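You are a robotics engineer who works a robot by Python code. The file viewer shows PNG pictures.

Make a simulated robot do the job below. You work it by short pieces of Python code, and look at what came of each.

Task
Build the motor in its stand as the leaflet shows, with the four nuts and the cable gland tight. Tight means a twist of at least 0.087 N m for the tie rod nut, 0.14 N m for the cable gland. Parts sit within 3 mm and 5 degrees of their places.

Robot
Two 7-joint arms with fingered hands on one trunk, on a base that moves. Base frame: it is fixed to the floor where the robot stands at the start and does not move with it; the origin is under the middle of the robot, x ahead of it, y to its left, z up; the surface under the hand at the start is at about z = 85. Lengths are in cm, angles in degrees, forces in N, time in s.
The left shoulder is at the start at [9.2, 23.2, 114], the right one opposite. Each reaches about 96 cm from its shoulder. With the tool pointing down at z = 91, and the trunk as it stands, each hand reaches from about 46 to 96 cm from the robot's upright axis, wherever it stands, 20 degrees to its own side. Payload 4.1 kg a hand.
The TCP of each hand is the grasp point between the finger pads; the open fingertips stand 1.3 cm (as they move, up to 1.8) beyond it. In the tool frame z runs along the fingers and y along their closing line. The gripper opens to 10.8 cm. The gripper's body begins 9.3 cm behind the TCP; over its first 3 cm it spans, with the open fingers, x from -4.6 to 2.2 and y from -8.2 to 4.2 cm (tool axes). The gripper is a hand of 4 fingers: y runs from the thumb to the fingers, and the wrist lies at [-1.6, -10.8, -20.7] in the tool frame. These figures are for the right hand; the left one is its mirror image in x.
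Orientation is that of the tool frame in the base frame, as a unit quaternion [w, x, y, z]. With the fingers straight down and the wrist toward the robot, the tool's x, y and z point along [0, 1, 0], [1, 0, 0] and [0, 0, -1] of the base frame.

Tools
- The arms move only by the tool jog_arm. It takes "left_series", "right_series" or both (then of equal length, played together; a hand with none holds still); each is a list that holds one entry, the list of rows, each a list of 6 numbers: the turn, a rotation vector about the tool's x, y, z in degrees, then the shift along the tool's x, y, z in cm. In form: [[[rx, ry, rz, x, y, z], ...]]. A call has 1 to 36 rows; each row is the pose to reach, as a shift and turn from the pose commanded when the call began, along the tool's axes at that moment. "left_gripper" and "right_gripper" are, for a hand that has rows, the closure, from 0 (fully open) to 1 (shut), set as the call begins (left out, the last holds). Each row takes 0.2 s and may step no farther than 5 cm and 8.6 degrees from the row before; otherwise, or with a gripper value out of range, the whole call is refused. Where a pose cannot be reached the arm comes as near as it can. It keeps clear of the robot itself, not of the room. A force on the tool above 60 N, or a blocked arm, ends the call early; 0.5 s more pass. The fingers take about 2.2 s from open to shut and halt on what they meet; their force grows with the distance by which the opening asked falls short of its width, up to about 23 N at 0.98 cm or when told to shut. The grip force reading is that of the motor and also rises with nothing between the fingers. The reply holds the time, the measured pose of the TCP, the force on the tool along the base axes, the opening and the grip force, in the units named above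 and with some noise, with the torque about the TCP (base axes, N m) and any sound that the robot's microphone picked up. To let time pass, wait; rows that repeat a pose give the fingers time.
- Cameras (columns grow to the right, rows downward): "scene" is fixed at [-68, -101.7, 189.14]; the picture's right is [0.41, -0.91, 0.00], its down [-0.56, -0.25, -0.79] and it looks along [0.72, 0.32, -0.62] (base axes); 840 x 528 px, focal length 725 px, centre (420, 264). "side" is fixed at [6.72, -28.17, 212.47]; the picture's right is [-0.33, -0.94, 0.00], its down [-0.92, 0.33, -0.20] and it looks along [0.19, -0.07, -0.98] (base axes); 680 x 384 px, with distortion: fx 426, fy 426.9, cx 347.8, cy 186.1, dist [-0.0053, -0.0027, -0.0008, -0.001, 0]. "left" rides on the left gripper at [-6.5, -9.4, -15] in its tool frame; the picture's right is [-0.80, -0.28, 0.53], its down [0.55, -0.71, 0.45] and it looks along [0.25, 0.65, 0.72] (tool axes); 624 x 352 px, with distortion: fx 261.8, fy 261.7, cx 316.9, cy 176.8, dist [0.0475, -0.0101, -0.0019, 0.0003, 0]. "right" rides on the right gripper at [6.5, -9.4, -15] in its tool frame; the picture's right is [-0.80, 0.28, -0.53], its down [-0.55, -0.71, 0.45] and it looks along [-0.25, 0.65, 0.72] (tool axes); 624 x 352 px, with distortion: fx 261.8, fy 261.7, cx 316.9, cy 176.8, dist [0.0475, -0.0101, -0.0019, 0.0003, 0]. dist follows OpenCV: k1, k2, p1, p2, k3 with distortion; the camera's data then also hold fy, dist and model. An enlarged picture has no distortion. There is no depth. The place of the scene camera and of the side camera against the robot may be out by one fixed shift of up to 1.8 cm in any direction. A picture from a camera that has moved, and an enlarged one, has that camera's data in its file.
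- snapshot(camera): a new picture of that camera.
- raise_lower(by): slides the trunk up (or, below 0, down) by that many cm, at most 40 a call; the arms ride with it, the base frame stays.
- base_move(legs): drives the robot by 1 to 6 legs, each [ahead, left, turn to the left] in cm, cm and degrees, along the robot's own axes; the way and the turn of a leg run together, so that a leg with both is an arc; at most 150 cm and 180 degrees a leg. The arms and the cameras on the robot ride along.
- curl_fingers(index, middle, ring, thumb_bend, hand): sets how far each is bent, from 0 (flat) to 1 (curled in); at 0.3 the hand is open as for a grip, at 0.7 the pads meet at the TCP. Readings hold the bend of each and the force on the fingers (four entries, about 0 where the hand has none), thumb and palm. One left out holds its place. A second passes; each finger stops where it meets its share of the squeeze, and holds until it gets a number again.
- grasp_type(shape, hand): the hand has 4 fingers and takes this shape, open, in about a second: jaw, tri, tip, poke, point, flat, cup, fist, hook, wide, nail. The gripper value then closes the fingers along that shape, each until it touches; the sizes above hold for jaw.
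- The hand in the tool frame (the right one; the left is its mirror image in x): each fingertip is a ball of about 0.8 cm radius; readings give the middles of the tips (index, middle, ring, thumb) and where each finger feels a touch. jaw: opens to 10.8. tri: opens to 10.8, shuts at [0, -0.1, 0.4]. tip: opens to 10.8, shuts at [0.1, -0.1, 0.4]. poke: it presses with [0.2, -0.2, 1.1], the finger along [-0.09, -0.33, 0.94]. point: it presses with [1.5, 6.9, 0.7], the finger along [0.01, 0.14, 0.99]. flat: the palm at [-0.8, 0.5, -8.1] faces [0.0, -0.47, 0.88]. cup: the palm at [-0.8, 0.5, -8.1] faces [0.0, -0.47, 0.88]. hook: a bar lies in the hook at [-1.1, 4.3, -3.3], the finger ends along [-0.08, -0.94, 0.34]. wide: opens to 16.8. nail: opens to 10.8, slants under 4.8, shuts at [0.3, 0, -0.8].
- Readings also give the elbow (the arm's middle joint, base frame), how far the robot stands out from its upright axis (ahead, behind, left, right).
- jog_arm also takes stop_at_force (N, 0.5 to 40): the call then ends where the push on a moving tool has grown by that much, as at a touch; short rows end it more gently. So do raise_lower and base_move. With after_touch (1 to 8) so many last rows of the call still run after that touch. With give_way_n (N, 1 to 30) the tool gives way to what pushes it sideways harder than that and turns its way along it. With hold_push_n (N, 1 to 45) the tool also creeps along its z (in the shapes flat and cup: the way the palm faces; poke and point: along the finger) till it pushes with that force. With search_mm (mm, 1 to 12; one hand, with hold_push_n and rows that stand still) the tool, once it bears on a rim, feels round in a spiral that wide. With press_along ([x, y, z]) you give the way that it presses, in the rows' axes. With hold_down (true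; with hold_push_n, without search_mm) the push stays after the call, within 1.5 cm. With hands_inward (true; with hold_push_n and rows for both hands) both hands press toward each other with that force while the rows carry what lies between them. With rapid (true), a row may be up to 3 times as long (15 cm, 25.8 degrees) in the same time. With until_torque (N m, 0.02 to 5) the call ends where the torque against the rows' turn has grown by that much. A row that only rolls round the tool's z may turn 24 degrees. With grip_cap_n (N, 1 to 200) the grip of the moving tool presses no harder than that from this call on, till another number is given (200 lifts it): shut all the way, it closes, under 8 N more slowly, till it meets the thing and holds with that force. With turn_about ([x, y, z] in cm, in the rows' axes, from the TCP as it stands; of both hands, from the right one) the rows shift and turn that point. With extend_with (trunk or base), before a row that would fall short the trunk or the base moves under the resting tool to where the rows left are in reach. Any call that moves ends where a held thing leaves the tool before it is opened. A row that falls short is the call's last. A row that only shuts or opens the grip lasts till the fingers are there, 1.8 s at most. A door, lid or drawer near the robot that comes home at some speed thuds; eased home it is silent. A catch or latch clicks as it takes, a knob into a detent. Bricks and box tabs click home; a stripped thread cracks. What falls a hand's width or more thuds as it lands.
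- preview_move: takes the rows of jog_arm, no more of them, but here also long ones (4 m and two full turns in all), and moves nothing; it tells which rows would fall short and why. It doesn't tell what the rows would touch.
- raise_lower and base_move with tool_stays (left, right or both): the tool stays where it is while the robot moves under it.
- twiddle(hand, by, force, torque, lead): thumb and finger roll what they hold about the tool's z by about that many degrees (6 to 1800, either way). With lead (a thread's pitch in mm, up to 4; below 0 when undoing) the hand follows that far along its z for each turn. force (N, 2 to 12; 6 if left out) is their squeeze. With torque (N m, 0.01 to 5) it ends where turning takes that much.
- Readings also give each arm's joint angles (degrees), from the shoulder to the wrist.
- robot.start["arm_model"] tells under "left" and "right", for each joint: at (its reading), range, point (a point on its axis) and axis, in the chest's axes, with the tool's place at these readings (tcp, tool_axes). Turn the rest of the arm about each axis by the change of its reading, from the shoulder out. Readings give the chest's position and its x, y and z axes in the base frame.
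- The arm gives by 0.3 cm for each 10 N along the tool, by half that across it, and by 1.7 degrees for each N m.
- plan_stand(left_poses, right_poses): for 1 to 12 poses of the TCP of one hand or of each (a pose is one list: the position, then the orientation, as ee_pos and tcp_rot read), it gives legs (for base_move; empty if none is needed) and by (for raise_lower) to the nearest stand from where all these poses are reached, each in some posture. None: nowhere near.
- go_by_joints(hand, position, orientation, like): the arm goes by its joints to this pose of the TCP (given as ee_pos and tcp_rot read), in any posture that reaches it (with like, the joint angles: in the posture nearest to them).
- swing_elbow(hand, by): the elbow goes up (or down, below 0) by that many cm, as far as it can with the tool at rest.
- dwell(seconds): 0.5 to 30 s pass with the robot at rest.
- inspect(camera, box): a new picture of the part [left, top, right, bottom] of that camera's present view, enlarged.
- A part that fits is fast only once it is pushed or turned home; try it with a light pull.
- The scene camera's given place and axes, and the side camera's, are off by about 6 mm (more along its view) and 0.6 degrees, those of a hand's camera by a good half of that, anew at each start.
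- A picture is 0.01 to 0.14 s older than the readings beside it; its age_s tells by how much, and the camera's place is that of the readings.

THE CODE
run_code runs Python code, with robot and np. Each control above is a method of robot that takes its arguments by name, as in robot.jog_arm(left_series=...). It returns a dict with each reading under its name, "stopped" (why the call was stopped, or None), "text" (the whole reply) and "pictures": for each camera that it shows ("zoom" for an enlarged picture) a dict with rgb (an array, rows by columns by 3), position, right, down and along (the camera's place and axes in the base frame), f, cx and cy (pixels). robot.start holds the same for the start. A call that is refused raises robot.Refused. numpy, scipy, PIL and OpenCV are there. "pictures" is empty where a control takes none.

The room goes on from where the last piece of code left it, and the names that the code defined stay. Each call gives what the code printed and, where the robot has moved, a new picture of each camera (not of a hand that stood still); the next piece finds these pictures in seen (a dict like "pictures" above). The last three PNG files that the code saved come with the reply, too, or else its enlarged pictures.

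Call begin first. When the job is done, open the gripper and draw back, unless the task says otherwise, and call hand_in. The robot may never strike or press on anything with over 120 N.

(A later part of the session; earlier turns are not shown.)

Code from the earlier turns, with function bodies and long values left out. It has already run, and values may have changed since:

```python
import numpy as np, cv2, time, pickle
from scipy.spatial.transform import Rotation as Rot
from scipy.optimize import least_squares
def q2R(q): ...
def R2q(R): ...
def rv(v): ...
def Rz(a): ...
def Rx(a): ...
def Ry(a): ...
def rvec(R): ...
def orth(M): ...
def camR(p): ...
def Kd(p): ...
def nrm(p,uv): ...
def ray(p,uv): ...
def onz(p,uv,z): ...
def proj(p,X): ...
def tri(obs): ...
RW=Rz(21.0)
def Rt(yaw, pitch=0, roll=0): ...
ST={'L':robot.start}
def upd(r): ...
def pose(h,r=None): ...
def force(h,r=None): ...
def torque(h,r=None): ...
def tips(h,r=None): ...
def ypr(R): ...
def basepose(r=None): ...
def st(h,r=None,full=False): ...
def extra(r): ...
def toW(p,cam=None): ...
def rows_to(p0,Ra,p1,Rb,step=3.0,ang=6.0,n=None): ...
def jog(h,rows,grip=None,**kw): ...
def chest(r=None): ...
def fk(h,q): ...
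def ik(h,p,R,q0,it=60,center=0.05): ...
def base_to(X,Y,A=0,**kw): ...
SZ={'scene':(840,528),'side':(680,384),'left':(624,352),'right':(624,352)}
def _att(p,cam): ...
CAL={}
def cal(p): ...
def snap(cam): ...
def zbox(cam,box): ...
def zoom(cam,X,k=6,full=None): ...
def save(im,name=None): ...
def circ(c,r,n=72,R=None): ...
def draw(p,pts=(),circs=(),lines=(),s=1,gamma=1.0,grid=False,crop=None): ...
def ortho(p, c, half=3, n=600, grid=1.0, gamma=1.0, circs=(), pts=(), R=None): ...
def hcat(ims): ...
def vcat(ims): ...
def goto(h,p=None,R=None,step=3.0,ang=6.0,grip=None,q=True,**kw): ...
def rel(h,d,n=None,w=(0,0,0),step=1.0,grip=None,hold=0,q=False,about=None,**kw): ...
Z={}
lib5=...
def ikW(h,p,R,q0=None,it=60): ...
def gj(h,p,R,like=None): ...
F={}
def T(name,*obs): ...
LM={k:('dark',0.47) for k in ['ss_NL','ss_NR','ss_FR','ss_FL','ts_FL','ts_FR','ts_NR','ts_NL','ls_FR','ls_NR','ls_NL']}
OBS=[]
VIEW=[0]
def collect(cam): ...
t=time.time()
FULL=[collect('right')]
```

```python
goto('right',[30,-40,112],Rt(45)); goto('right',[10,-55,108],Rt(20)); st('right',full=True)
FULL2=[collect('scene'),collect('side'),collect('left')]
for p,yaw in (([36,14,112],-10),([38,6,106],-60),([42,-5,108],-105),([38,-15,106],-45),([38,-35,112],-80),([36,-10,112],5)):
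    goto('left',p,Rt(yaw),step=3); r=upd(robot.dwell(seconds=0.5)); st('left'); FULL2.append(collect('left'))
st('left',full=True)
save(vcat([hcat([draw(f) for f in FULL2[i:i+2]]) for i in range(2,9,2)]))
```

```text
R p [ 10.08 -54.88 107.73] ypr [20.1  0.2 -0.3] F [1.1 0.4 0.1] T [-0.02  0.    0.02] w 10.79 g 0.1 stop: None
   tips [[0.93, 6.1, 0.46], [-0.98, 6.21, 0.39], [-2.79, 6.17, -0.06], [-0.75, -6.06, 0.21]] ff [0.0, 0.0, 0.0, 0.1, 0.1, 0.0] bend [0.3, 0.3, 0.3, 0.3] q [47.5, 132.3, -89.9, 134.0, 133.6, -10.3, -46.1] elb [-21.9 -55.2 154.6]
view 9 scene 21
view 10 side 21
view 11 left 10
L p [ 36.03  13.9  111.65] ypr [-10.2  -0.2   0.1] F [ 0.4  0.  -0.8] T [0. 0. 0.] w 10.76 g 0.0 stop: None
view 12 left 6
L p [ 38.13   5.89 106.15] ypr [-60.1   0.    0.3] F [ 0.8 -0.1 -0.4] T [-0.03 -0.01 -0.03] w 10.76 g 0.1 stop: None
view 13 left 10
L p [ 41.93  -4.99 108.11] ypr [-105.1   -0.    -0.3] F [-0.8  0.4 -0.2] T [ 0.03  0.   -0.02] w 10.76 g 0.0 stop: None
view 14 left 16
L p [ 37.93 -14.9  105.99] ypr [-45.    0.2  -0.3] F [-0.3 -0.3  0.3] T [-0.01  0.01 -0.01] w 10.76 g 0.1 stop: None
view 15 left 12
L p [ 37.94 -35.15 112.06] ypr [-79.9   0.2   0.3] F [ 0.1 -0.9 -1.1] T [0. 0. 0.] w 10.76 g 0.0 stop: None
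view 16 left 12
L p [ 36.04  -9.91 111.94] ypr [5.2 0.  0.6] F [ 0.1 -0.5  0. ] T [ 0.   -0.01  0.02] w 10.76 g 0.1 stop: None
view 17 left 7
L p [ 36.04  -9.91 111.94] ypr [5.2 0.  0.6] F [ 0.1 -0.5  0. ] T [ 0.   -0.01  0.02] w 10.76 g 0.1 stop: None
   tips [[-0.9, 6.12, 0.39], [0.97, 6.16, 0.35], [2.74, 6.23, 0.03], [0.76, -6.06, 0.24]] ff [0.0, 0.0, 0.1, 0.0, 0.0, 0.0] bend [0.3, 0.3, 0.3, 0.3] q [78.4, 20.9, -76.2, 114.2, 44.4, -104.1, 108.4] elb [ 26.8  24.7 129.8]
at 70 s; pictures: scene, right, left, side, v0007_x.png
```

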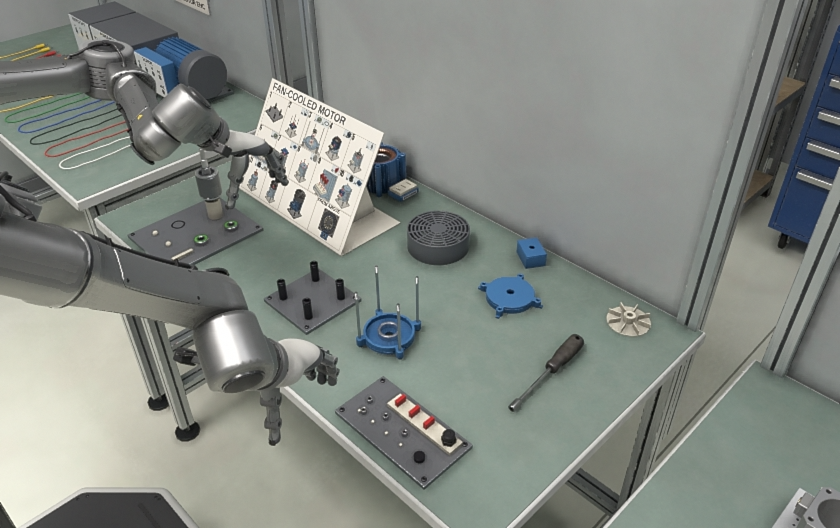

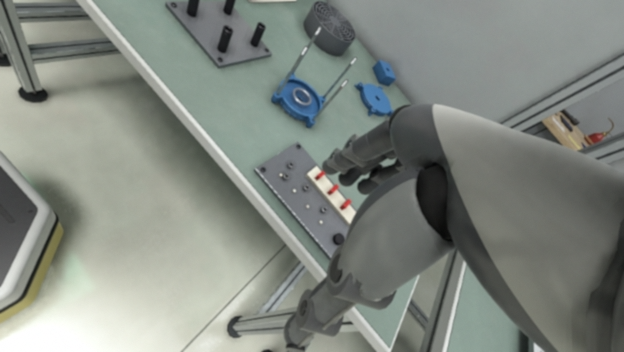

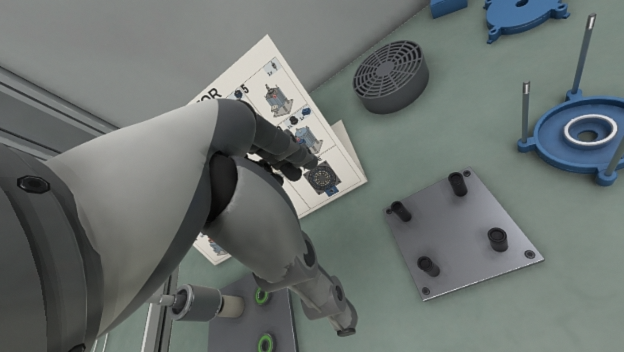

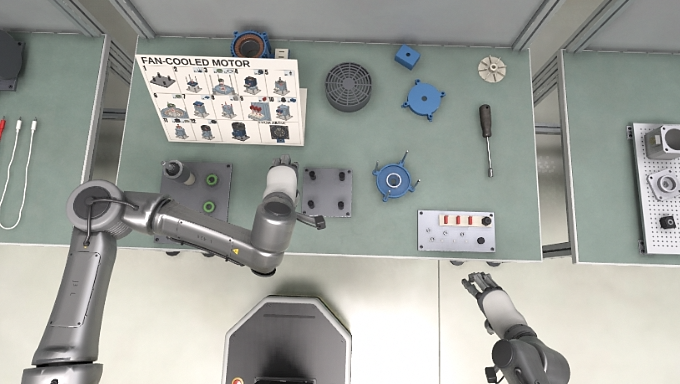

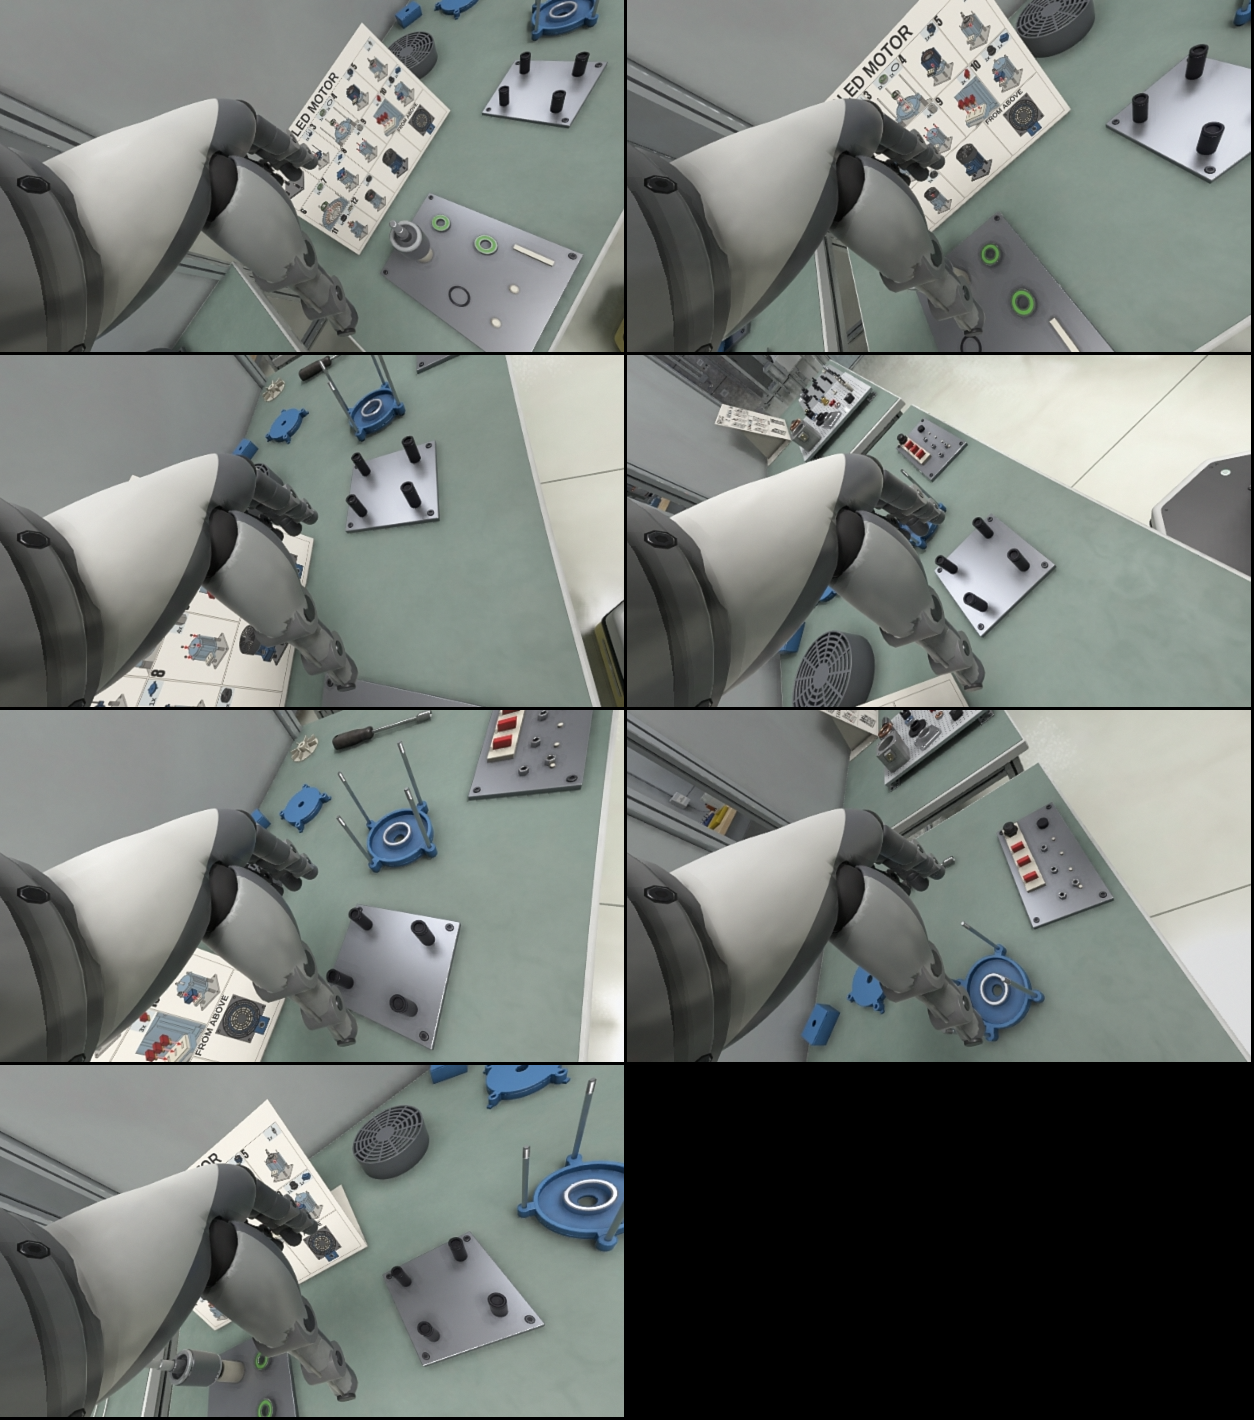

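```python
lib6=r'''
from scipy import ndimage as ndi
def gray(im): return im.astype(np.float32).mean(2)
def px2w(c,half,n,u,v): 
    s=2*half/n; return np.array([c[0]-(v-(n-1)/2)*s,c[1]-(u-(n-1)/2)*s,c[2]])
def fitcirc(p,c,r,search=0.3,chan=gray,pol=1,dr=0.12,arc=None,res=0.02,fixr=False,ret=False):
    # pol=+1: brighter outside. arc: (a0,a1) bench angles in degrees (or list of such)
    c=np.array(c,float); half=r+search+dr+0.15; n=int(2*half/res)|1; s=2*half/n
    im=ortho(p,c,half,n,grid=0); g=ndi.gaussian_filter(chan(im).astype(np.float32),1.0)
    if arc is None: A=np.linspace(0,2*np.pi,90,endpoint=False)
    else:
        arcs=arc if isinstance(arc[0],(list,tuple)) else [arc]; A=np.radians(np.concatenate([np.arange(a,b,3.) for a,b in arcs]))
    du=-np.sin(A); dv=-np.cos(A); gy,gx=np.gradient(g); m=(n-1)/2
    cu=cv=m; R=r/s
    if search>0:
        k=int(search/s); U,V=np.meshgrid(np.arange(-k,k+1,1.5),np.arange(-k,k+1,1.5)); sc=np.zeros(U.shape)
        gxs=ndi.gaussian_filter(gx,2); gys=ndi.gaussian_filter(gy,2)
        for a,b in zip(du,dv):
            co=[m+V+b*R,m+U+a*R]; e=ndi.map_coordinates(gxs,co,order=1)*a+ndi.map_coordinates(gys,co,order=1)*b
            e=np.abs(e) if pol==0 else e*pol
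            sc+=np.sign(e)*np.sqrt(np.abs(e))
        i=np.unravel_index(sc.argmax(),sc.shape); cu=m+U[i]; cv=m+V[i]
    for it in range(3):
        t=np.arange(-dr/s,dr/s+.01,0.25)*(1 if it<2 else 0.6)
        co=[cv+np.outer(dv,R+t),cu+np.outer(du,R+t)]
        e=ndi.map_coordinates(gx,co,order=1)*du[:,None]+ndi.map_coordinates(gy,co,order=1)*dv[:,None]
        e=np.abs(e) if pol==0 else e*pol
        j=e.argmax(1); w=np.sqrt(np.clip(e.max(1),0,None)); w=np.minimum(w/(np.median(w)+1e-6),1.2); rr=R+t[j]
        pu=cu+du*rr; pv=cv+dv*rr
        f=lambda x:w*(np.hypot(pu-x[0],pv-x[1])-(r/s if fixr else x[2]))
        x=least_squares(f,[cu,cv,R],loss='cauchy',f_scale=1.0).x; cu,cv=x[:2]; R=r/s if fixr else x[2]
    err=np.median(np.abs(np.hypot(pu-cu,pv-cv)-R))*s
    out=px2w(c,half,n,cu,cv)
    if ret:
        im=np.ascontiguousarray(im)
        for a,b in zip(pu,pv): cv2.circle(im,(int(a*16),int(b*16)),8,(255,0,0),-1,cv2.LINE_AA,4)
        cv2.drawMarker(im,(int(round(cu)),int(round(cv))),(255,255,0),cv2.MARKER_CROSS,7,1)
        return out,R*s,err,im
    return out,R*s,err
'''
open('lib6.py','w').write(lib6); exec(lib6)
greenc=lambda im:(im[...,1].astype(np.float32)-im[...,2])
redc=lambda im:(im[...,0].astype(np.float32)-im[...,1])/(im.astype(np.float32).sum(2)+30)*255
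loggray=lambda im:np.log(gray(im)+20)*80
def detect(o,search=1.2):
    k=o['lm']; kind,r=LM[k]; p=o['p']; c=F[k]
    if kind=='dark': return fitcirc(p,c,r,search,loggray,1,dr=0.15,ret=True)
    if kind=='green': return fitcirc(p,c,1.25,search,greenc,-1,dr=0.2,ret=True)
    if kind=='hole': return fitcirc(p,c,r,search,loggray,1,dr=0.2,ret=True)
    if kind=='ring': return fitcirc(p,c,1.6,search,lambda im:im[...,0].astype(np.float32),1,dr=0.2,ret=True)
    if kind=='red':
        half=3.0;n=301; im=ortho(p,c,half,n,grid=0); m=redc(im)>35; lab,nl=ndi.label(ndi.binary_opening(m,iterations=2))
        best=None
        for i in range(1,nl+1):
            v,u=np.nonzero(lab==i)
            if len(u)<800: continue
            d=np.hypot(u.mean()-150,v.mean()-150)
            if best is None or d<best[0]: best=(d,u.mean(),v.mean())
        if best is None: return c,0,9,im
        im=np.ascontiguousarray(im); cv2.drawMarker(im,(int(best[1]),int(best[2])),(255,255,0),cv2.MARKER_CROSS,15,2)
        return px2w(c,half,n,best[1],best[2]),1,0,im
def montage(obs,idx=None,cols=16,sz=100):
    ims=[]
    for i,o in enumerate(obs):
        im=cv2.resize(o['im'],(sz,sz),interpolation=cv2.INTER_AREA); cv2.putText(im,'%d %s'%(idx[i] if idx else i,o['lm']),(1,10),0,.35,(0,255,255),1); ims.append(im)
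    return vcat([hcat(ims[i:i+cols]) for i in range(0,len(ims),cols)])
t=time.time()
for o in OBS:
    X,r_,e,im=detect(o); o['uv']=proj(o['p'],X); o['im']=im; o['r']=r_; o['e']=e
print(len(OBS),time.time()-t)
save(montage(OBS))
```

```text
187 10.094062805175781
at 70 s; pictures: v0008_x.png
```

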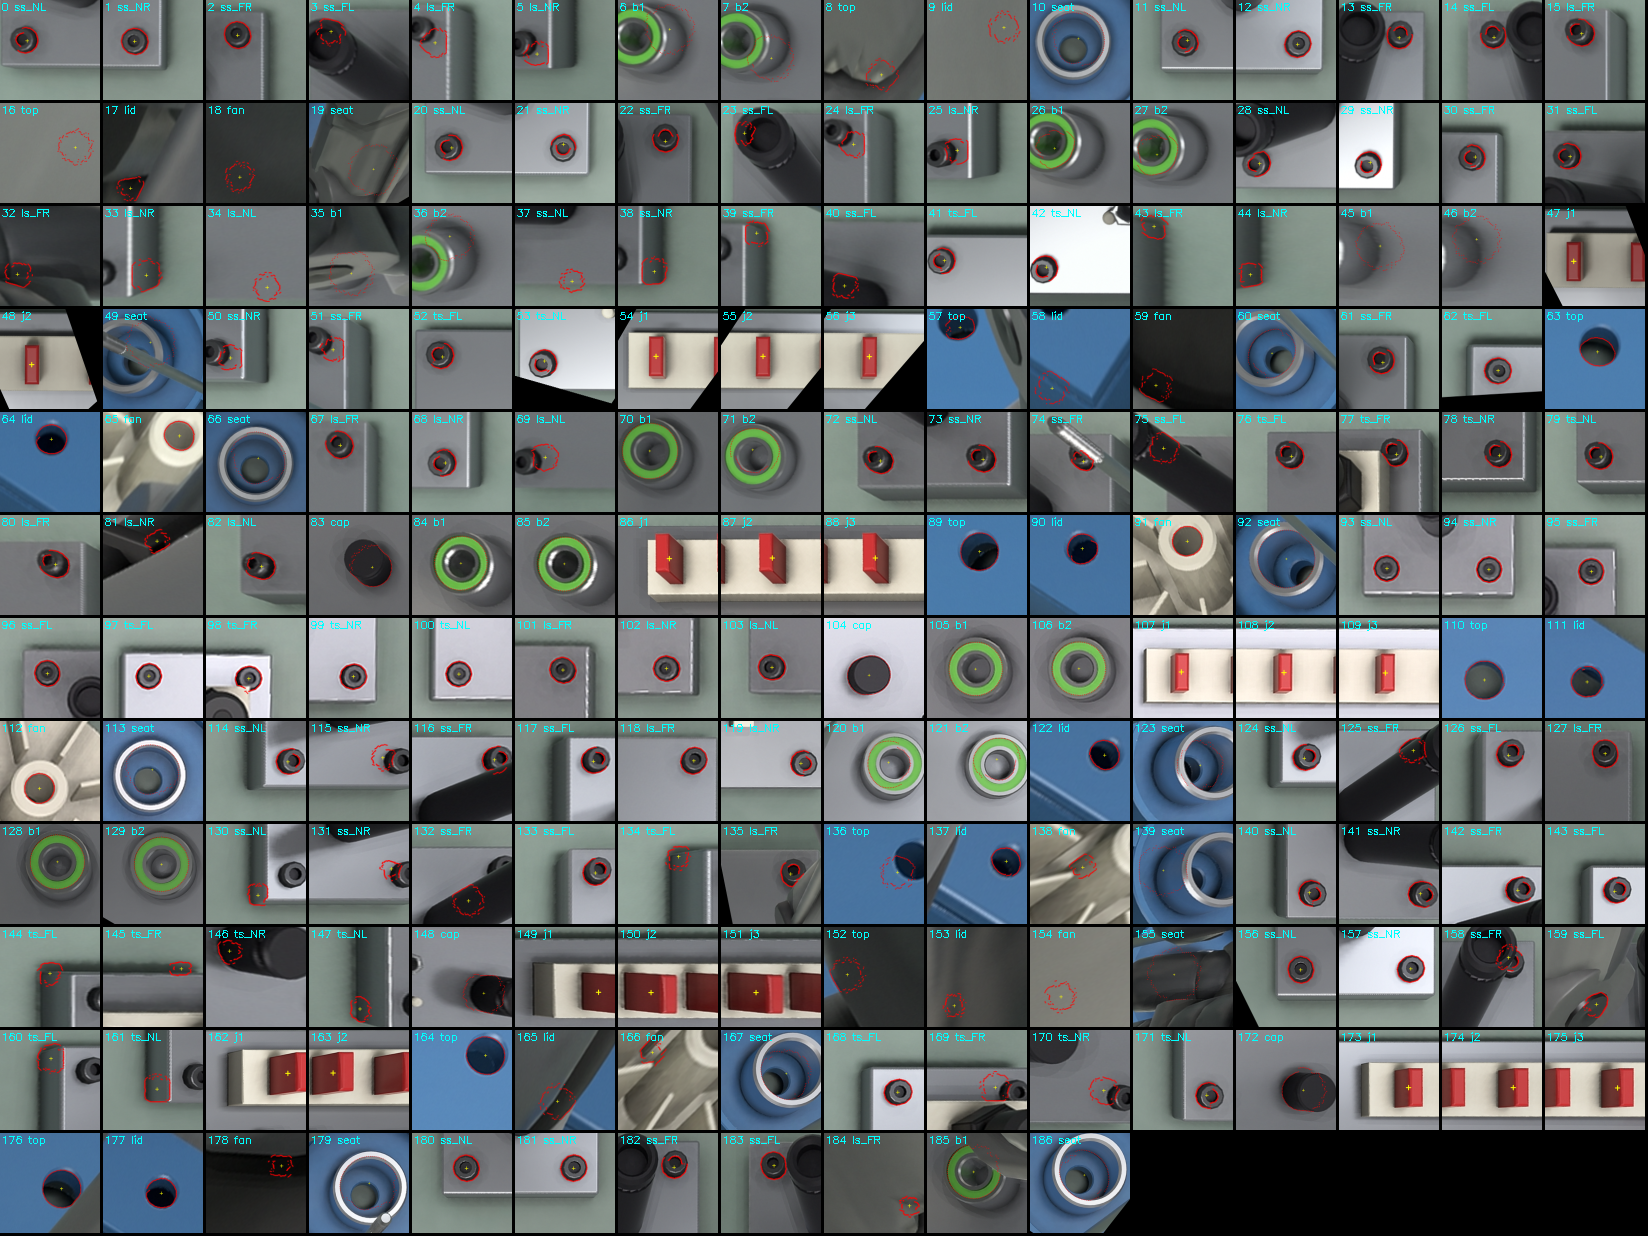

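```python
good=[0,1,2,10,11,12,13,14,15,20,21,22,28,29,30,31,41,42,47,48,52,53,54,55,56,61,62,63,64,65,66,67,68,70,71,72,73,76,77,78,79,80,82,84,85,86,87,88,89,90,91,92]+list(range(93,115))+[117,118,119,122,124,126,127,128,129,133,140,141,142,143,156,157,164,167,168,171,173,174,175,176,177,179,180,181,182,183,186]
CAMS=['left','right','scene','side']
def BA(obs,viewnoise=True):
    names=sorted(set(o['lm'] for o in obs)); views=sorted(set(o['view'] for o in obs if o['cam'] in('left','right')))
    x0=np.r_[np.concatenate([CAL.get(c,np.zeros(6)) for c in CAMS]),np.concatenate([F[n] for n in names]),np.zeros(3*len(views))]
    ci=np.array([CAMS.index(o['cam']) for o in obs]); li=np.array([names.index(o['lm']) for o in obs]); vi=np.array([views.index(o['view']) if o['view'] in views else len(views) for o in obs])
    N=np.array([nrm(o['p'],o['uv'])[0] for o in obs]); Rr=np.array([camR(o['p']['raw']) for o in obs]); O=np.array([o['p']['raw']['position'] for o in obs])
    nl=len(names)
    def res(x,raw=False):
        C=x[:24].reshape(4,6); P=x[24:24+3*nl].reshape(-1,3); V=np.vstack([x[24+3*nl:].reshape(-1,3),np.zeros(3)])
        dR=Rot.from_rotvec(np.radians(C[ci,:3]+V[vi])).as_matrix()
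        Xc=np.einsum('nji,nj->ni',Rr,P[li]-O)-C[ci,3:]; Xc=np.einsum('nji,nj->ni',dR,Xc)
        e=(Xc[:,:2]-N*Xc[:,2:3])/np.sqrt(1+(N**2).sum(1))[:,None]
        if raw: return e
        pri=C/np.array([[.4]*3+[.4]*3]*2+[[.7]*3+[1.5]*3]*2)
        return np.r_[e.ravel()/0.03,pri.ravel(),V[:-1].ravel()/(0.04 if viewnoise else 0.002)]
    s=least_squares(res,x0,loss='soft_l1',f_scale=1.5); x=s.x
    for i,c in enumerate(CAMS): CAL[c]=x[6*i:6*i+6]; print(c,CAL[c])
    for i,n in enumerate(names): F[n]=x[24+3*i:27+3*i]
    e=res(x,True); 
    for o,ee in zip(obs,e): o['res']=ee
    for i,c in enumerate(CAMS): print(c,'n',(ci==i).sum(),'median err cm',np.median(np.linalg.norm(e[ci==i],axis=1)))
    cov=np.linalg.inv(s.jac.T@s.jac); print('sd',np.sqrt(np.diag(cov))[:24])
    return x
BA([OBS[i] for i in good])
for k in LM: print(k,F[k])
for o in OBS: cal(o['p'])
def detect2(o):
    k=o['lm']; kind,r=LM[k]; p=o['p']; c=F[k]
    if kind=='dark':
        half=r*2.4; n=161; im=ortho(p,c,half,n,grid=0); g=ndi.gaussian_filter(gray(im),1)
        yy,xx=np.mgrid[:n,:n]; d=np.hypot(yy-80,xx-80)*2*half/n
        bg=np.median(g[(d>r*1.45)&(d<r*1.8)]); fg=np.percentile(g[d<r],35)
        m=ndi.binary_opening(g<fg+0.45*(bg-fg),iterations=2); lab,nl=ndi.label(ndi.binary_closing(m,iterations=2))
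        ids=[i for i in np.unique(lab[d<r*0.9]) if i]
        m=np.isin(lab,ids); im=np.ascontiguousarray(im)
        if m.sum()<50 or d[m].max()>r*2.0: return None,0,9,im
        hull=cv2.convexHull(np.argwhere(m)[:,::-1].astype(np.int32)); M=cv2.moments(hull); u,v=M['m10']/M['m00'],M['m01']/M['m00']
        cv2.polylines(im,[hull],True,(255,0,0),1); return px2w(c,half,n,u,v),1,0,im
    return detect(o,0.25)
for o in OBS:
    X,r_,e,im=detect2(o); o['ok']=X is not None; o['im']=im; o['e']=e; o['r']=r_
    if o['ok']: o['uv']=proj(o['p'],X)
    else: cv2.line(im,(0,0),im.shape[:2],(255,0,255),2)
save(montage(OBS))
```

```text
left [-0.402  0.245  0.119 -0.225  0.23  -0.32 ]
right [-0.555 -0.395 -0.239 -0.301 -0.287  0.246]
scene [-0.179 -0.255  0.522 -0.312 -0.829  2.639]
side [ 0.181  0.148 -0.126 -0.382  0.42   0.246]
left n 32 median err cm 0.02508145909129913
right n 35 median err cm 0.04848342705990673
scene n 17 median err cm 0.01719942786777565
side n 21 median err cm 0.02054772572850137
sd [0.086 0.091 0.058 0.18  0.153 0.23  0.122 0.101 0.076 0.18  0.163 0.23  0.124 0.073 0.061 0.193 0.398 0.269 0.158 0.122 0.042 0.284 0.364 0.319]
ss_NL [ 34.348 -10.377  85.963]
ss_NR [ 34.317 -23.354  86.032]
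ss_FR [ 47.265 -23.397  85.972]
ss_FL [ 47.317 -10.407  85.932]
ts_FL [ 35.148 -45.322  86.031]
ts_FR [ 35.114 -66.258  85.947]
ts_NR [ 25.115 -66.205  85.985]
ts_NL [ 25.204 -45.25   86.018]
ls_FR [47.929 13.576 85.915]
ls_NR [24.908 13.686 85.916]
ls_NL [25.04  32.648 85.98 ]
cap [ 26.584 -59.769  96.078]
b1 [43.35  17.974 86.911]
b2 [35.1   18.03  86.952]
j1 [ 33.167 -52.26   87.766]
j2 [ 33.149 -55.875  87.73 ]
j3 [ 33.141 -59.473  87.691]
top [ 71.518 -46.392  86.527]
lid [ 85.605 -41.054  88.153]
fan [ 82.926 -68.776  86.743]
seat [ 45.016 -36.98   87.103]
at 70 s; pictures: v0009_x.png
```

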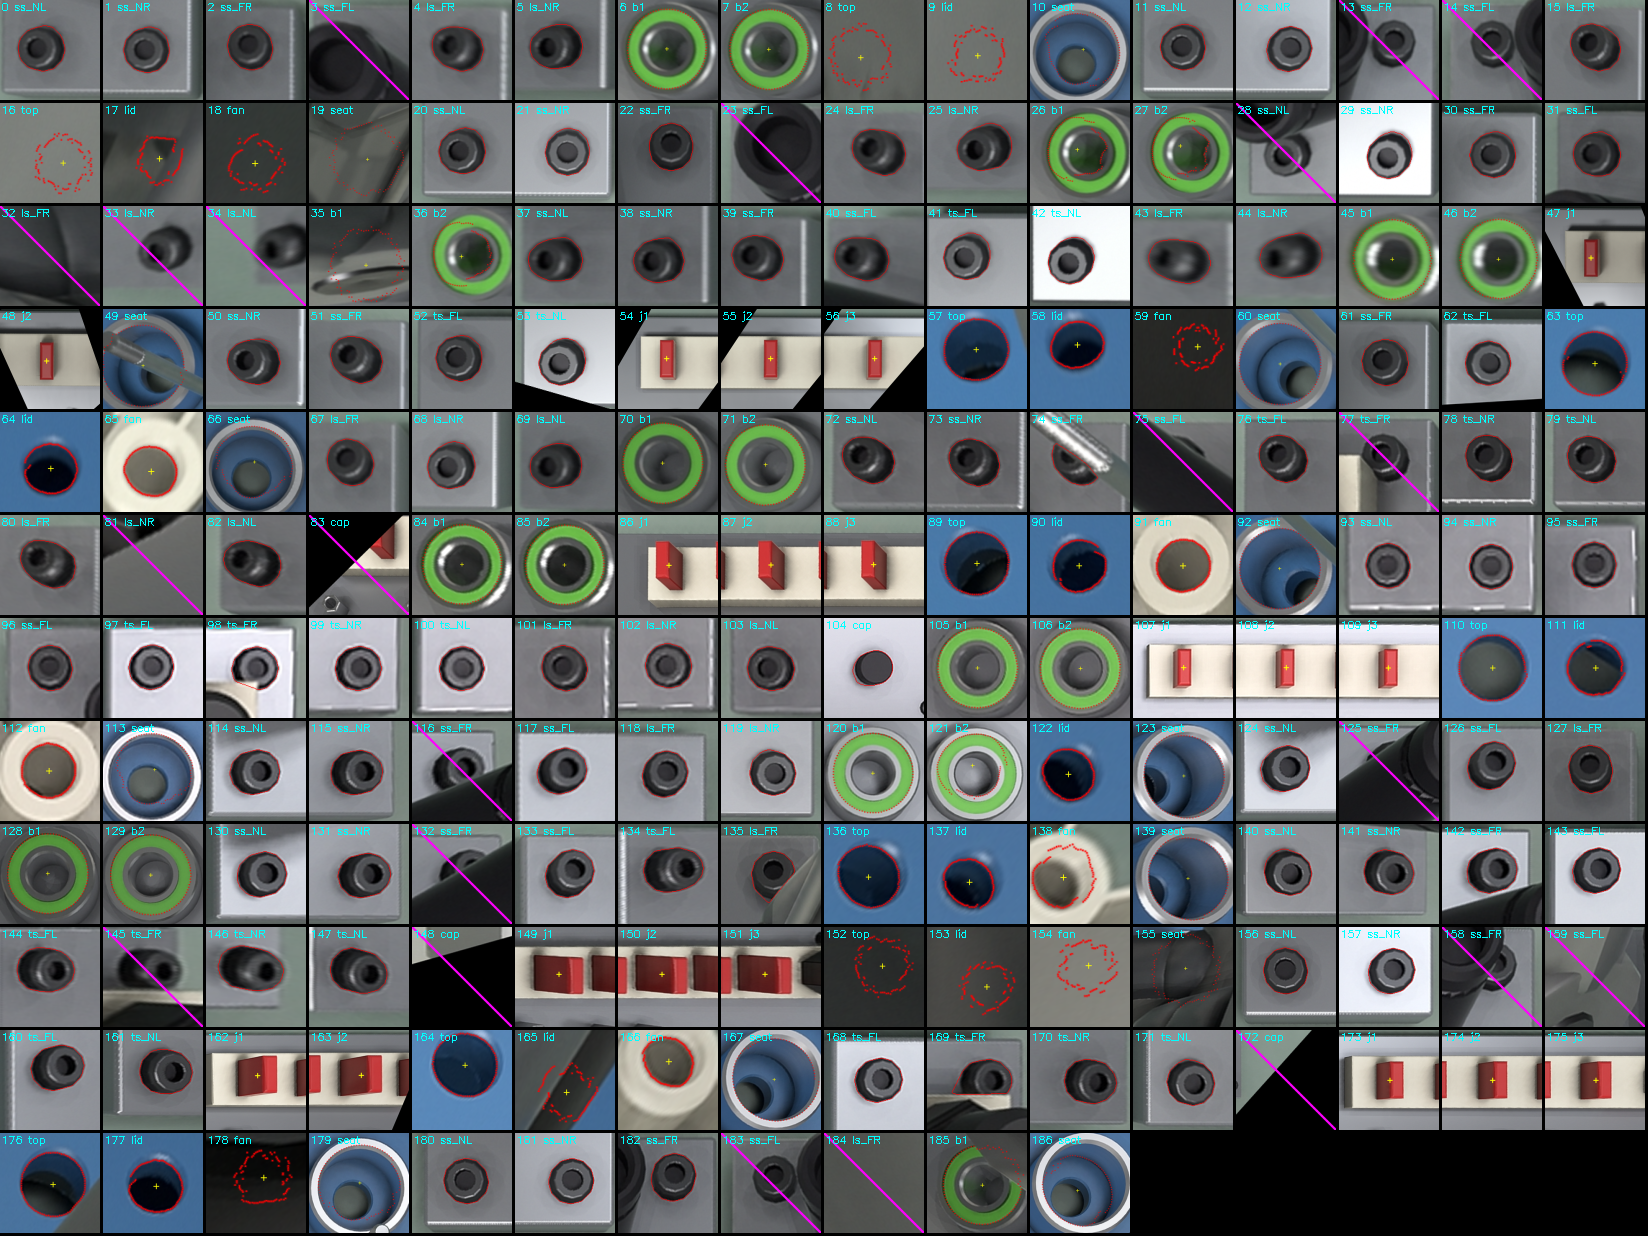

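```python
bad=[8,9,16,17,18,19,26,27,35,36,59,74,98,121,135,138,152,153,154,165,169,178,185]
use=[o for i,o in enumerate(OBS) if o['ok'] and i not in bad and o['lm'] not in('seat','cap')]
x=BA(use)
for k in LM: print(k,F[k])
print(x[-45:].reshape(-1,3))
print([(o['view'],o['lm'],np.round(o['res'],2)) for o in use if np.linalg.norm(o['res'])>0.07])
for o in OBS: cal(o['p'])
for p in Z.values(): cal(p)
```

```text
left [-0.169  0.038  0.29  -0.06   0.339 -0.464]
right [-0.341 -0.283 -0.106 -0.382 -0.09   0.191]
scene [-0.144 -0.088  0.401 -0.812 -0.832  2.534]
side [ 0.27   0.221 -0.082 -0.533  0.624  0.137]
left n 47 median err cm 0.017685420840530267
right n 49 median err cm 0.02253001802854563
scene n 15 median err cm 0.013315522424531082
side n 18 median err cm 0.012978384990378684
sd [0.049 0.048 0.047 0.172 0.147 0.228 0.072 0.054 0.055 0.171 0.15  0.228 0.081 0.048 0.044 0.121 0.321 0.239 0.114 0.1   0.036 0.233 0.263 0.317]
ss_NL [ 34.32  -10.373  86.094]
ss_NR [ 34.251 -23.35   86.149]
ss_FR [ 47.213 -23.414  86.153]
ss_FL [ 47.292 -10.442  86.081]
ts_FL [ 35.122 -45.285  86.213]
ts_FR [ 35.114 -66.258  85.947]
ts_NR [ 25.045 -66.163  86.264]
ts_NL [ 25.149 -45.236  86.234]
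ls_FR [47.933 13.553 86.008]
ls_NR [24.953 13.677 85.97 ]
ls_NL [25.072 32.668 85.968]
cap [ 26.584 -59.769  96.078]
b1 [43.364 17.948 86.944]
b2 [35.092 18.06  86.922]
j1 [ 33.107 -52.239  87.852]
j2 [ 33.084 -55.852  87.843]
j3 [ 33.063 -59.454  87.83 ]
top [ 71.435 -46.439  86.792]
lid [ 85.482 -41.112  88.463]
fan [ 82.829 -68.797  87.018]
seat [ 45.016 -36.98   87.103]
[[-0.11  -0.033 -0.077]
 [-0.009 -0.046  0.006]
 [ 0.111 -0.038  0.049]
 [ 0.072  0.076 -0.001]
 [-0.108 -0.028  0.014]
 [ 0.017 -0.022  0.044]
 [ 0.125  0.113 -0.007]
 [-0.205  0.057 -0.05 ]
 [ 0.091 -0.    -0.022]
 [ 0.051  0.058 -0.04 ]
 [-0.026 -0.071  0.028]
 [ 0.066  0.01  -0.019]
 [-0.025  0.162  0.018]
 [-0.062 -0.013 -0.008]
 [-0.068 -0.083  0.051]]
[(5, 'j1', array([-0.01,  0.1 ])), (5, 'j2', array([-0.  ,  0.08])), (10, 'j1', array([-0.08,  0.02]))]
at 70 s; pictures: none, as the robot has not moved
```

```python
goto('left',[36,10,120],Rt(-20)); goto('left',[36,42,122],Rt(-30)); 
goto('right',[40,-35,115],Rt(30)); st('right',full=True)
# view along tool x from the side camera
oc=snap('side')['position']
P=np.array([48,-28,125.]); d=(P-oc)/np.linalg.norm(P-oc)
def frame_from(xdir=None,ydir=None,zhint=None):
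    if xdir is not None:
        x=xdir; z=zhint-x*(zhint@x); z/=np.linalg.norm(z); return np.c_[x,np.cross(z,x),z]
    y=ydir; z=zhint-y*(zhint@y); z/=np.linalg.norm(z); return np.c_[np.cross(y,z),y,z]
Ra=frame_from(ydir=-d,zhint=np.array([1,0.5,0.])); Rb=frame_from(xdir=-d,zhint=np.array([1,1,0.]))
for R in (Ra,Rb): 
    q,e,m,PP=ikW('right',P,R); print(q,e,m,PP[3],PP[5])
```

```text
R p [ 40.27 -35.52 115.23] ypr [29.6 -0.  -0.2] F [-0.2  0.2  0.5] T [ 0.01 -0.01 -0.03] w 10.79 g 0.1 stop: None
    right joints allow a turn about the tool's z of: [0.0, -10.0]
R p [ 40.27 -35.52 115.23] ypr [29.6 -0.  -0.2] F [-0.2  0.2  0.5] T [ 0.01 -0.01 -0.03] w 10.79 g 0.1 stop: None
   tips [[0.93, 6.1, 0.46], [-0.98, 6.21, 0.39], [-2.79, 6.17, -0.06], [-0.75, -6.06, 0.21]] ff [0.1, 0.0, 0.0, 0.0, 0.0, 0.0] bend [0.3, 0.3, 0.3, 0.3] q [-46.4, 147.1, 24.2, 113.1, 124.4, -7.1, 0.2] elb [  5.5 -46.3 158.4]
[-66.    147.     35.636 102.195 103.751 115.    -26.119] 36.05714553189786 0.0 [  9.606 -47.73  152.038] [ 35.769 -44.035 130.041]
[-66.    147.     37.012 115.539 139.817  92.759  60.196] 22.59170836027348 0.0 [  9.631 -47.675 152.084] [ 28.26  -39.614 124.578]
at 79 s; pictures: scene, right, left, side
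```

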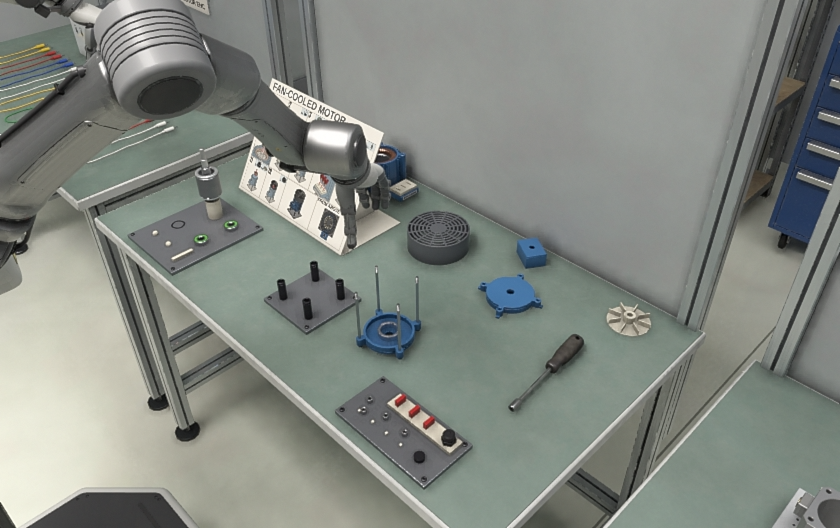

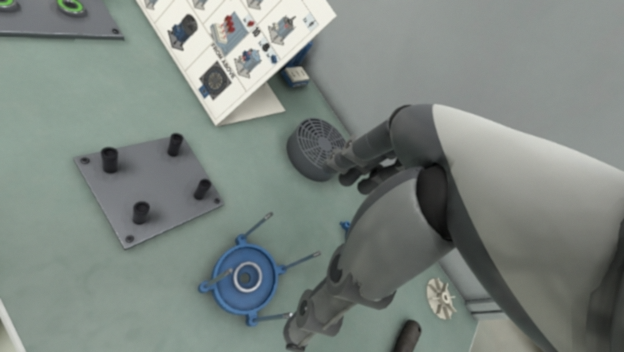

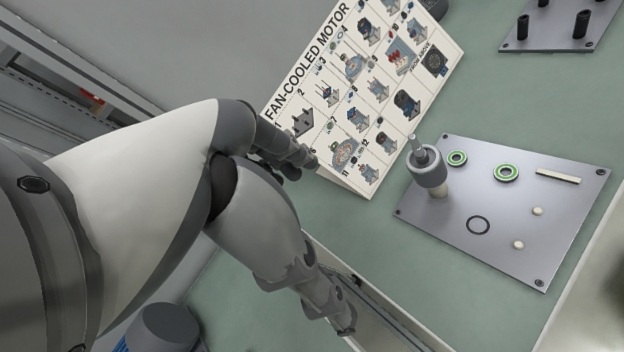

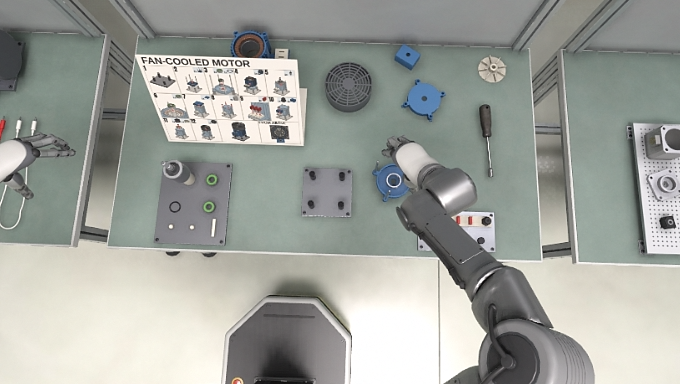

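```python
goto('right',[42,-35,122],Rt(40))
gj('right',[45,-32,122],Rt(40),like=[40,65,-15,105,88,-75,-2])
P=np.array([55,-28,122.]); d=(P-oc)/np.linalg.norm(P-oc)
Ra=frame_from(ydir=-d,zhint=np.array([1,0.5,0.])); Rb=frame_from(xdir=-d,zhint=np.array([1,0.5,0.]))
for R in (Ra,Rb): 
    q,e,m,PP=ikW('right',P,R); print(q,e,m,PP[3],PP[5])
```

```text
R p [ 44.96 -32.1  121.97] ypr [40.1 -0.1  0.2] F [-0.2  0.2 -0.2] T [-0.02  0.02 -0.01] w 10.79 g 0.1 stop: None
   tips [[0.93, 6.1, 0.46], [-0.98, 6.21, 0.39], [-2.79, 6.17, -0.06], [-0.75, -6.06, 0.21]] ff [0.0, 0.1, 0.0, 0.1, 0.0, 0.0] bend [0.3, 0.3, 0.3, 0.3] q [47.9, 65.1, -22.6, 109.2, 82.1, -79.4, 5.2] elb [  9.9 -54.6 128.1]

[ 34.472  42.037 -42.276  72.024  41.995  67.545  -0.716] 4.7815439756124994e-14 47.455009875923565 [ 10.148 -45.459 112.189] [ 43.298 -40.087 105.718]
[22.575 -7.444 13.251 97.299 -1.997 -3.037 81.39 ] 8.866203012129796e-14 15.555794619059753 [  4.096 -18.324 100.165] [ 34.222 -28.833 111.243]
at 85 s; pictures: scene, right, side
```

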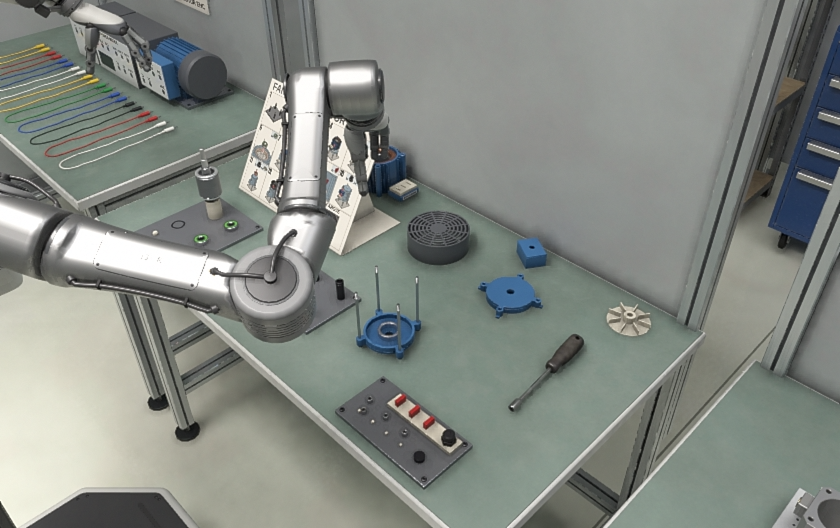

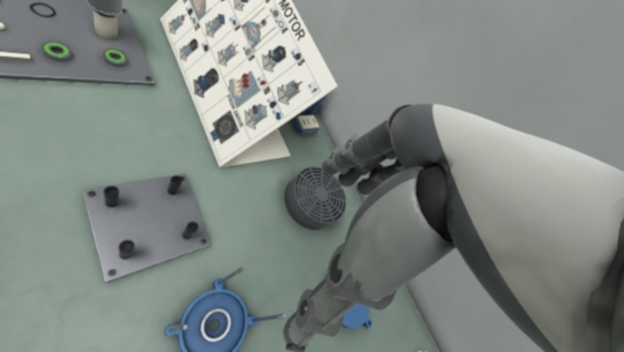

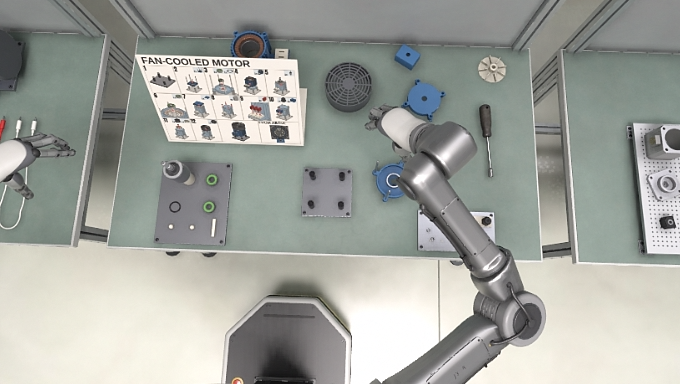

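```python
def gridview(p,h,plane,half=13,ctr=(0,0,-7),n=780,off=0):
    P0,R=pose(h); c=P0+R@np.array(ctr,float)
    # picture up = -tool z
    up=-R[:,2]
    if plane=='yz': left=R[:,1]; ax=1
    else: left=R[:,0]; ax=0
    nrm_=np.cross(up,left); sg=1
    if nrm_@(p['position']-c)<0: left=-left; nrm_=-nrm_; sg=-1
    im=ortho(p,c,half,n,grid=0,R=np.c_[up,left,nrm_]); s=n/(2*half); ov=im.copy()
    for z in range(-24,8):
        v=int(round((n-1)/2+(z-ctr[2])*s)); cv2.line(ov,(0,v),(n,v),(255,255,0) if z%5 else (255,0,0),1); cv2.putText(im,str(z),(2,v-2),0,.38,(255,255,0),1)
    for a in range(-15,16):
        u=int(round((n-1)/2-sg*(a-ctr[ax])*s)); cv2.line(ov,(u,0),(u,n),(255,255,0) if a%5 else (255,0,0),1); cv2.putText(im,str(a),(u+2,10),0,.38,(255,255,0),1)
    return cv2.addWeighted(im,.8,ov,.2,0)
P=np.array([56,-25,136.]); d=(P-oc)/np.linalg.norm(P-oc)
Ra=frame_from(ydir=-d,zhint=np.array([1,0.5,0.])); Rb=frame_from(xdir=-d,zhint=np.array([1,0.5,0.]))
goto('right',[48,-28,132],Rt(35,30)); goto('right',P,Rb,q=False); st('right',full=True)
HV={}
def handshot(name,plane):
    P0,R=pose('right'); z=zoom('side',P0+R@np.array([0,0,-7.]),2.6); HV[name]=gridview(z,'right',plane,ctr=(-1,0,-7) if plane=='yz' else (0,0,-7)); return z
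handshot('jaw_yz','yz')
r=upd(robot.grasp_type(shape='nail',hand='right')); print(extra(r)); 
for g in (0.0,0.3,0.5,0.6,0.7,0.8,0.9,1.0):
    r=jog('right',[[0]*6]*3,g); print(g,r['right_gripper_width'],r['right_fingertips'],r['right_bend'],r['right_grip_force'])
    if g==0.6: handshot('nail_yz','yz')
handshot('nail1_yz','yz')
save(hcat([HV['jaw_yz'],HV['nail_yz']])); save(HV['nail1_yz'])
```

```text
R p [ 56.06 -24.86 136.01] ypr [-63.2  14.1 113.9] F [-0.9 -0.8  0.9] T [-0.02  0.02  0.  ] w 10.79 g 0.1 stop: None
    right joints allow a turn about the tool's z of: [140.0, -310.0]
R p [ 56.06 -24.86 136.01] ypr [-63.2  14.1 113.9] F [-0.9 -0.8  0.9] T [-0.02  0.02  0.  ] w 10.79 g 0.1 stop: None
   tips [[0.93, 6.1, 0.46], [-0.98, 6.21, 0.39], [-2.79, 6.17, -0.06], [-0.75, -6.06, 0.21]] ff [0.1, 0.1, 0.0, 0.1, 0.1, 0.0] bend [0.3, 0.3, 0.3, 0.3] q [33.9, -7.4, 12.7, 100.9, -18.2, -13.4, 96.8] elb [ 10.1 -17.6 104.2]

0.0 10.36 [[0.07, 5.98, 0.39], [-1.01, -0.43, -5.17], [-2.66, -0.58, -5.96], [-0.75, -6.06, 0.21]] [0.31, 0.93, 0.95, 0.31] 0.1
0.3 7.68 [[-0.04, 4.52, 0.45], [-1.01, -0.43, -5.17], [-2.68, -0.73, -5.96], [-0.47, -4.62, 0.24]] [0.42, 0.93, 0.95, 0.42] 0.0
0.5 5.36 [[0.0, 3.4, -0.4], [-1.01, -0.43, -5.17], [-2.68, -0.73, -5.96], [-0.2, -3.53, -0.47]] [0.54, 0.93, 0.95, 0.26] 0.0
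0.6 4.34 [[0.09, 2.93, -0.82], [-1.01, -0.43, -5.17], [-2.68, -0.73, -5.96], [-0.08, -3.02, -0.88]] [0.61, 0.93, 0.95, 0.29] 0.1
0.7 3.33 [[0.19, 2.33, -0.75], [-0.85, -0.36, -5.08], [-2.68, -0.73, -5.96], [0.03, -2.52, -0.87]] [0.66, 0.93, 0.95, 0.3] 0.0
0.8 2.13 [[0.25, 1.92, -0.69], [-0.85, -0.36, -5.08], [-2.67, -0.76, -5.95], [0.04, -1.88, -0.8]] [0.7, 0.93, 0.95, 0.29] 0.0
0.9 1.11 [[0.1, 1.4, -0.76], [-0.85, -0.36, -5.08], [-2.67, -0.76, -5.95], [0.04, -1.35, -0.92]] [0.72, 0.93, 0.95, 0.29] 0.1
1.0 0.0 [[0.42, 0.45, -0.86], [-0.81, -0.33, -5.81], [-2.71, -0.77, -6.58], [0.26, -0.46, -0.98]] [0.74, 0.98, 0.99, 0.26] 23.6
at 104 s; pictures: scene, right, side, v0010_x.png, v0011_x.png
```

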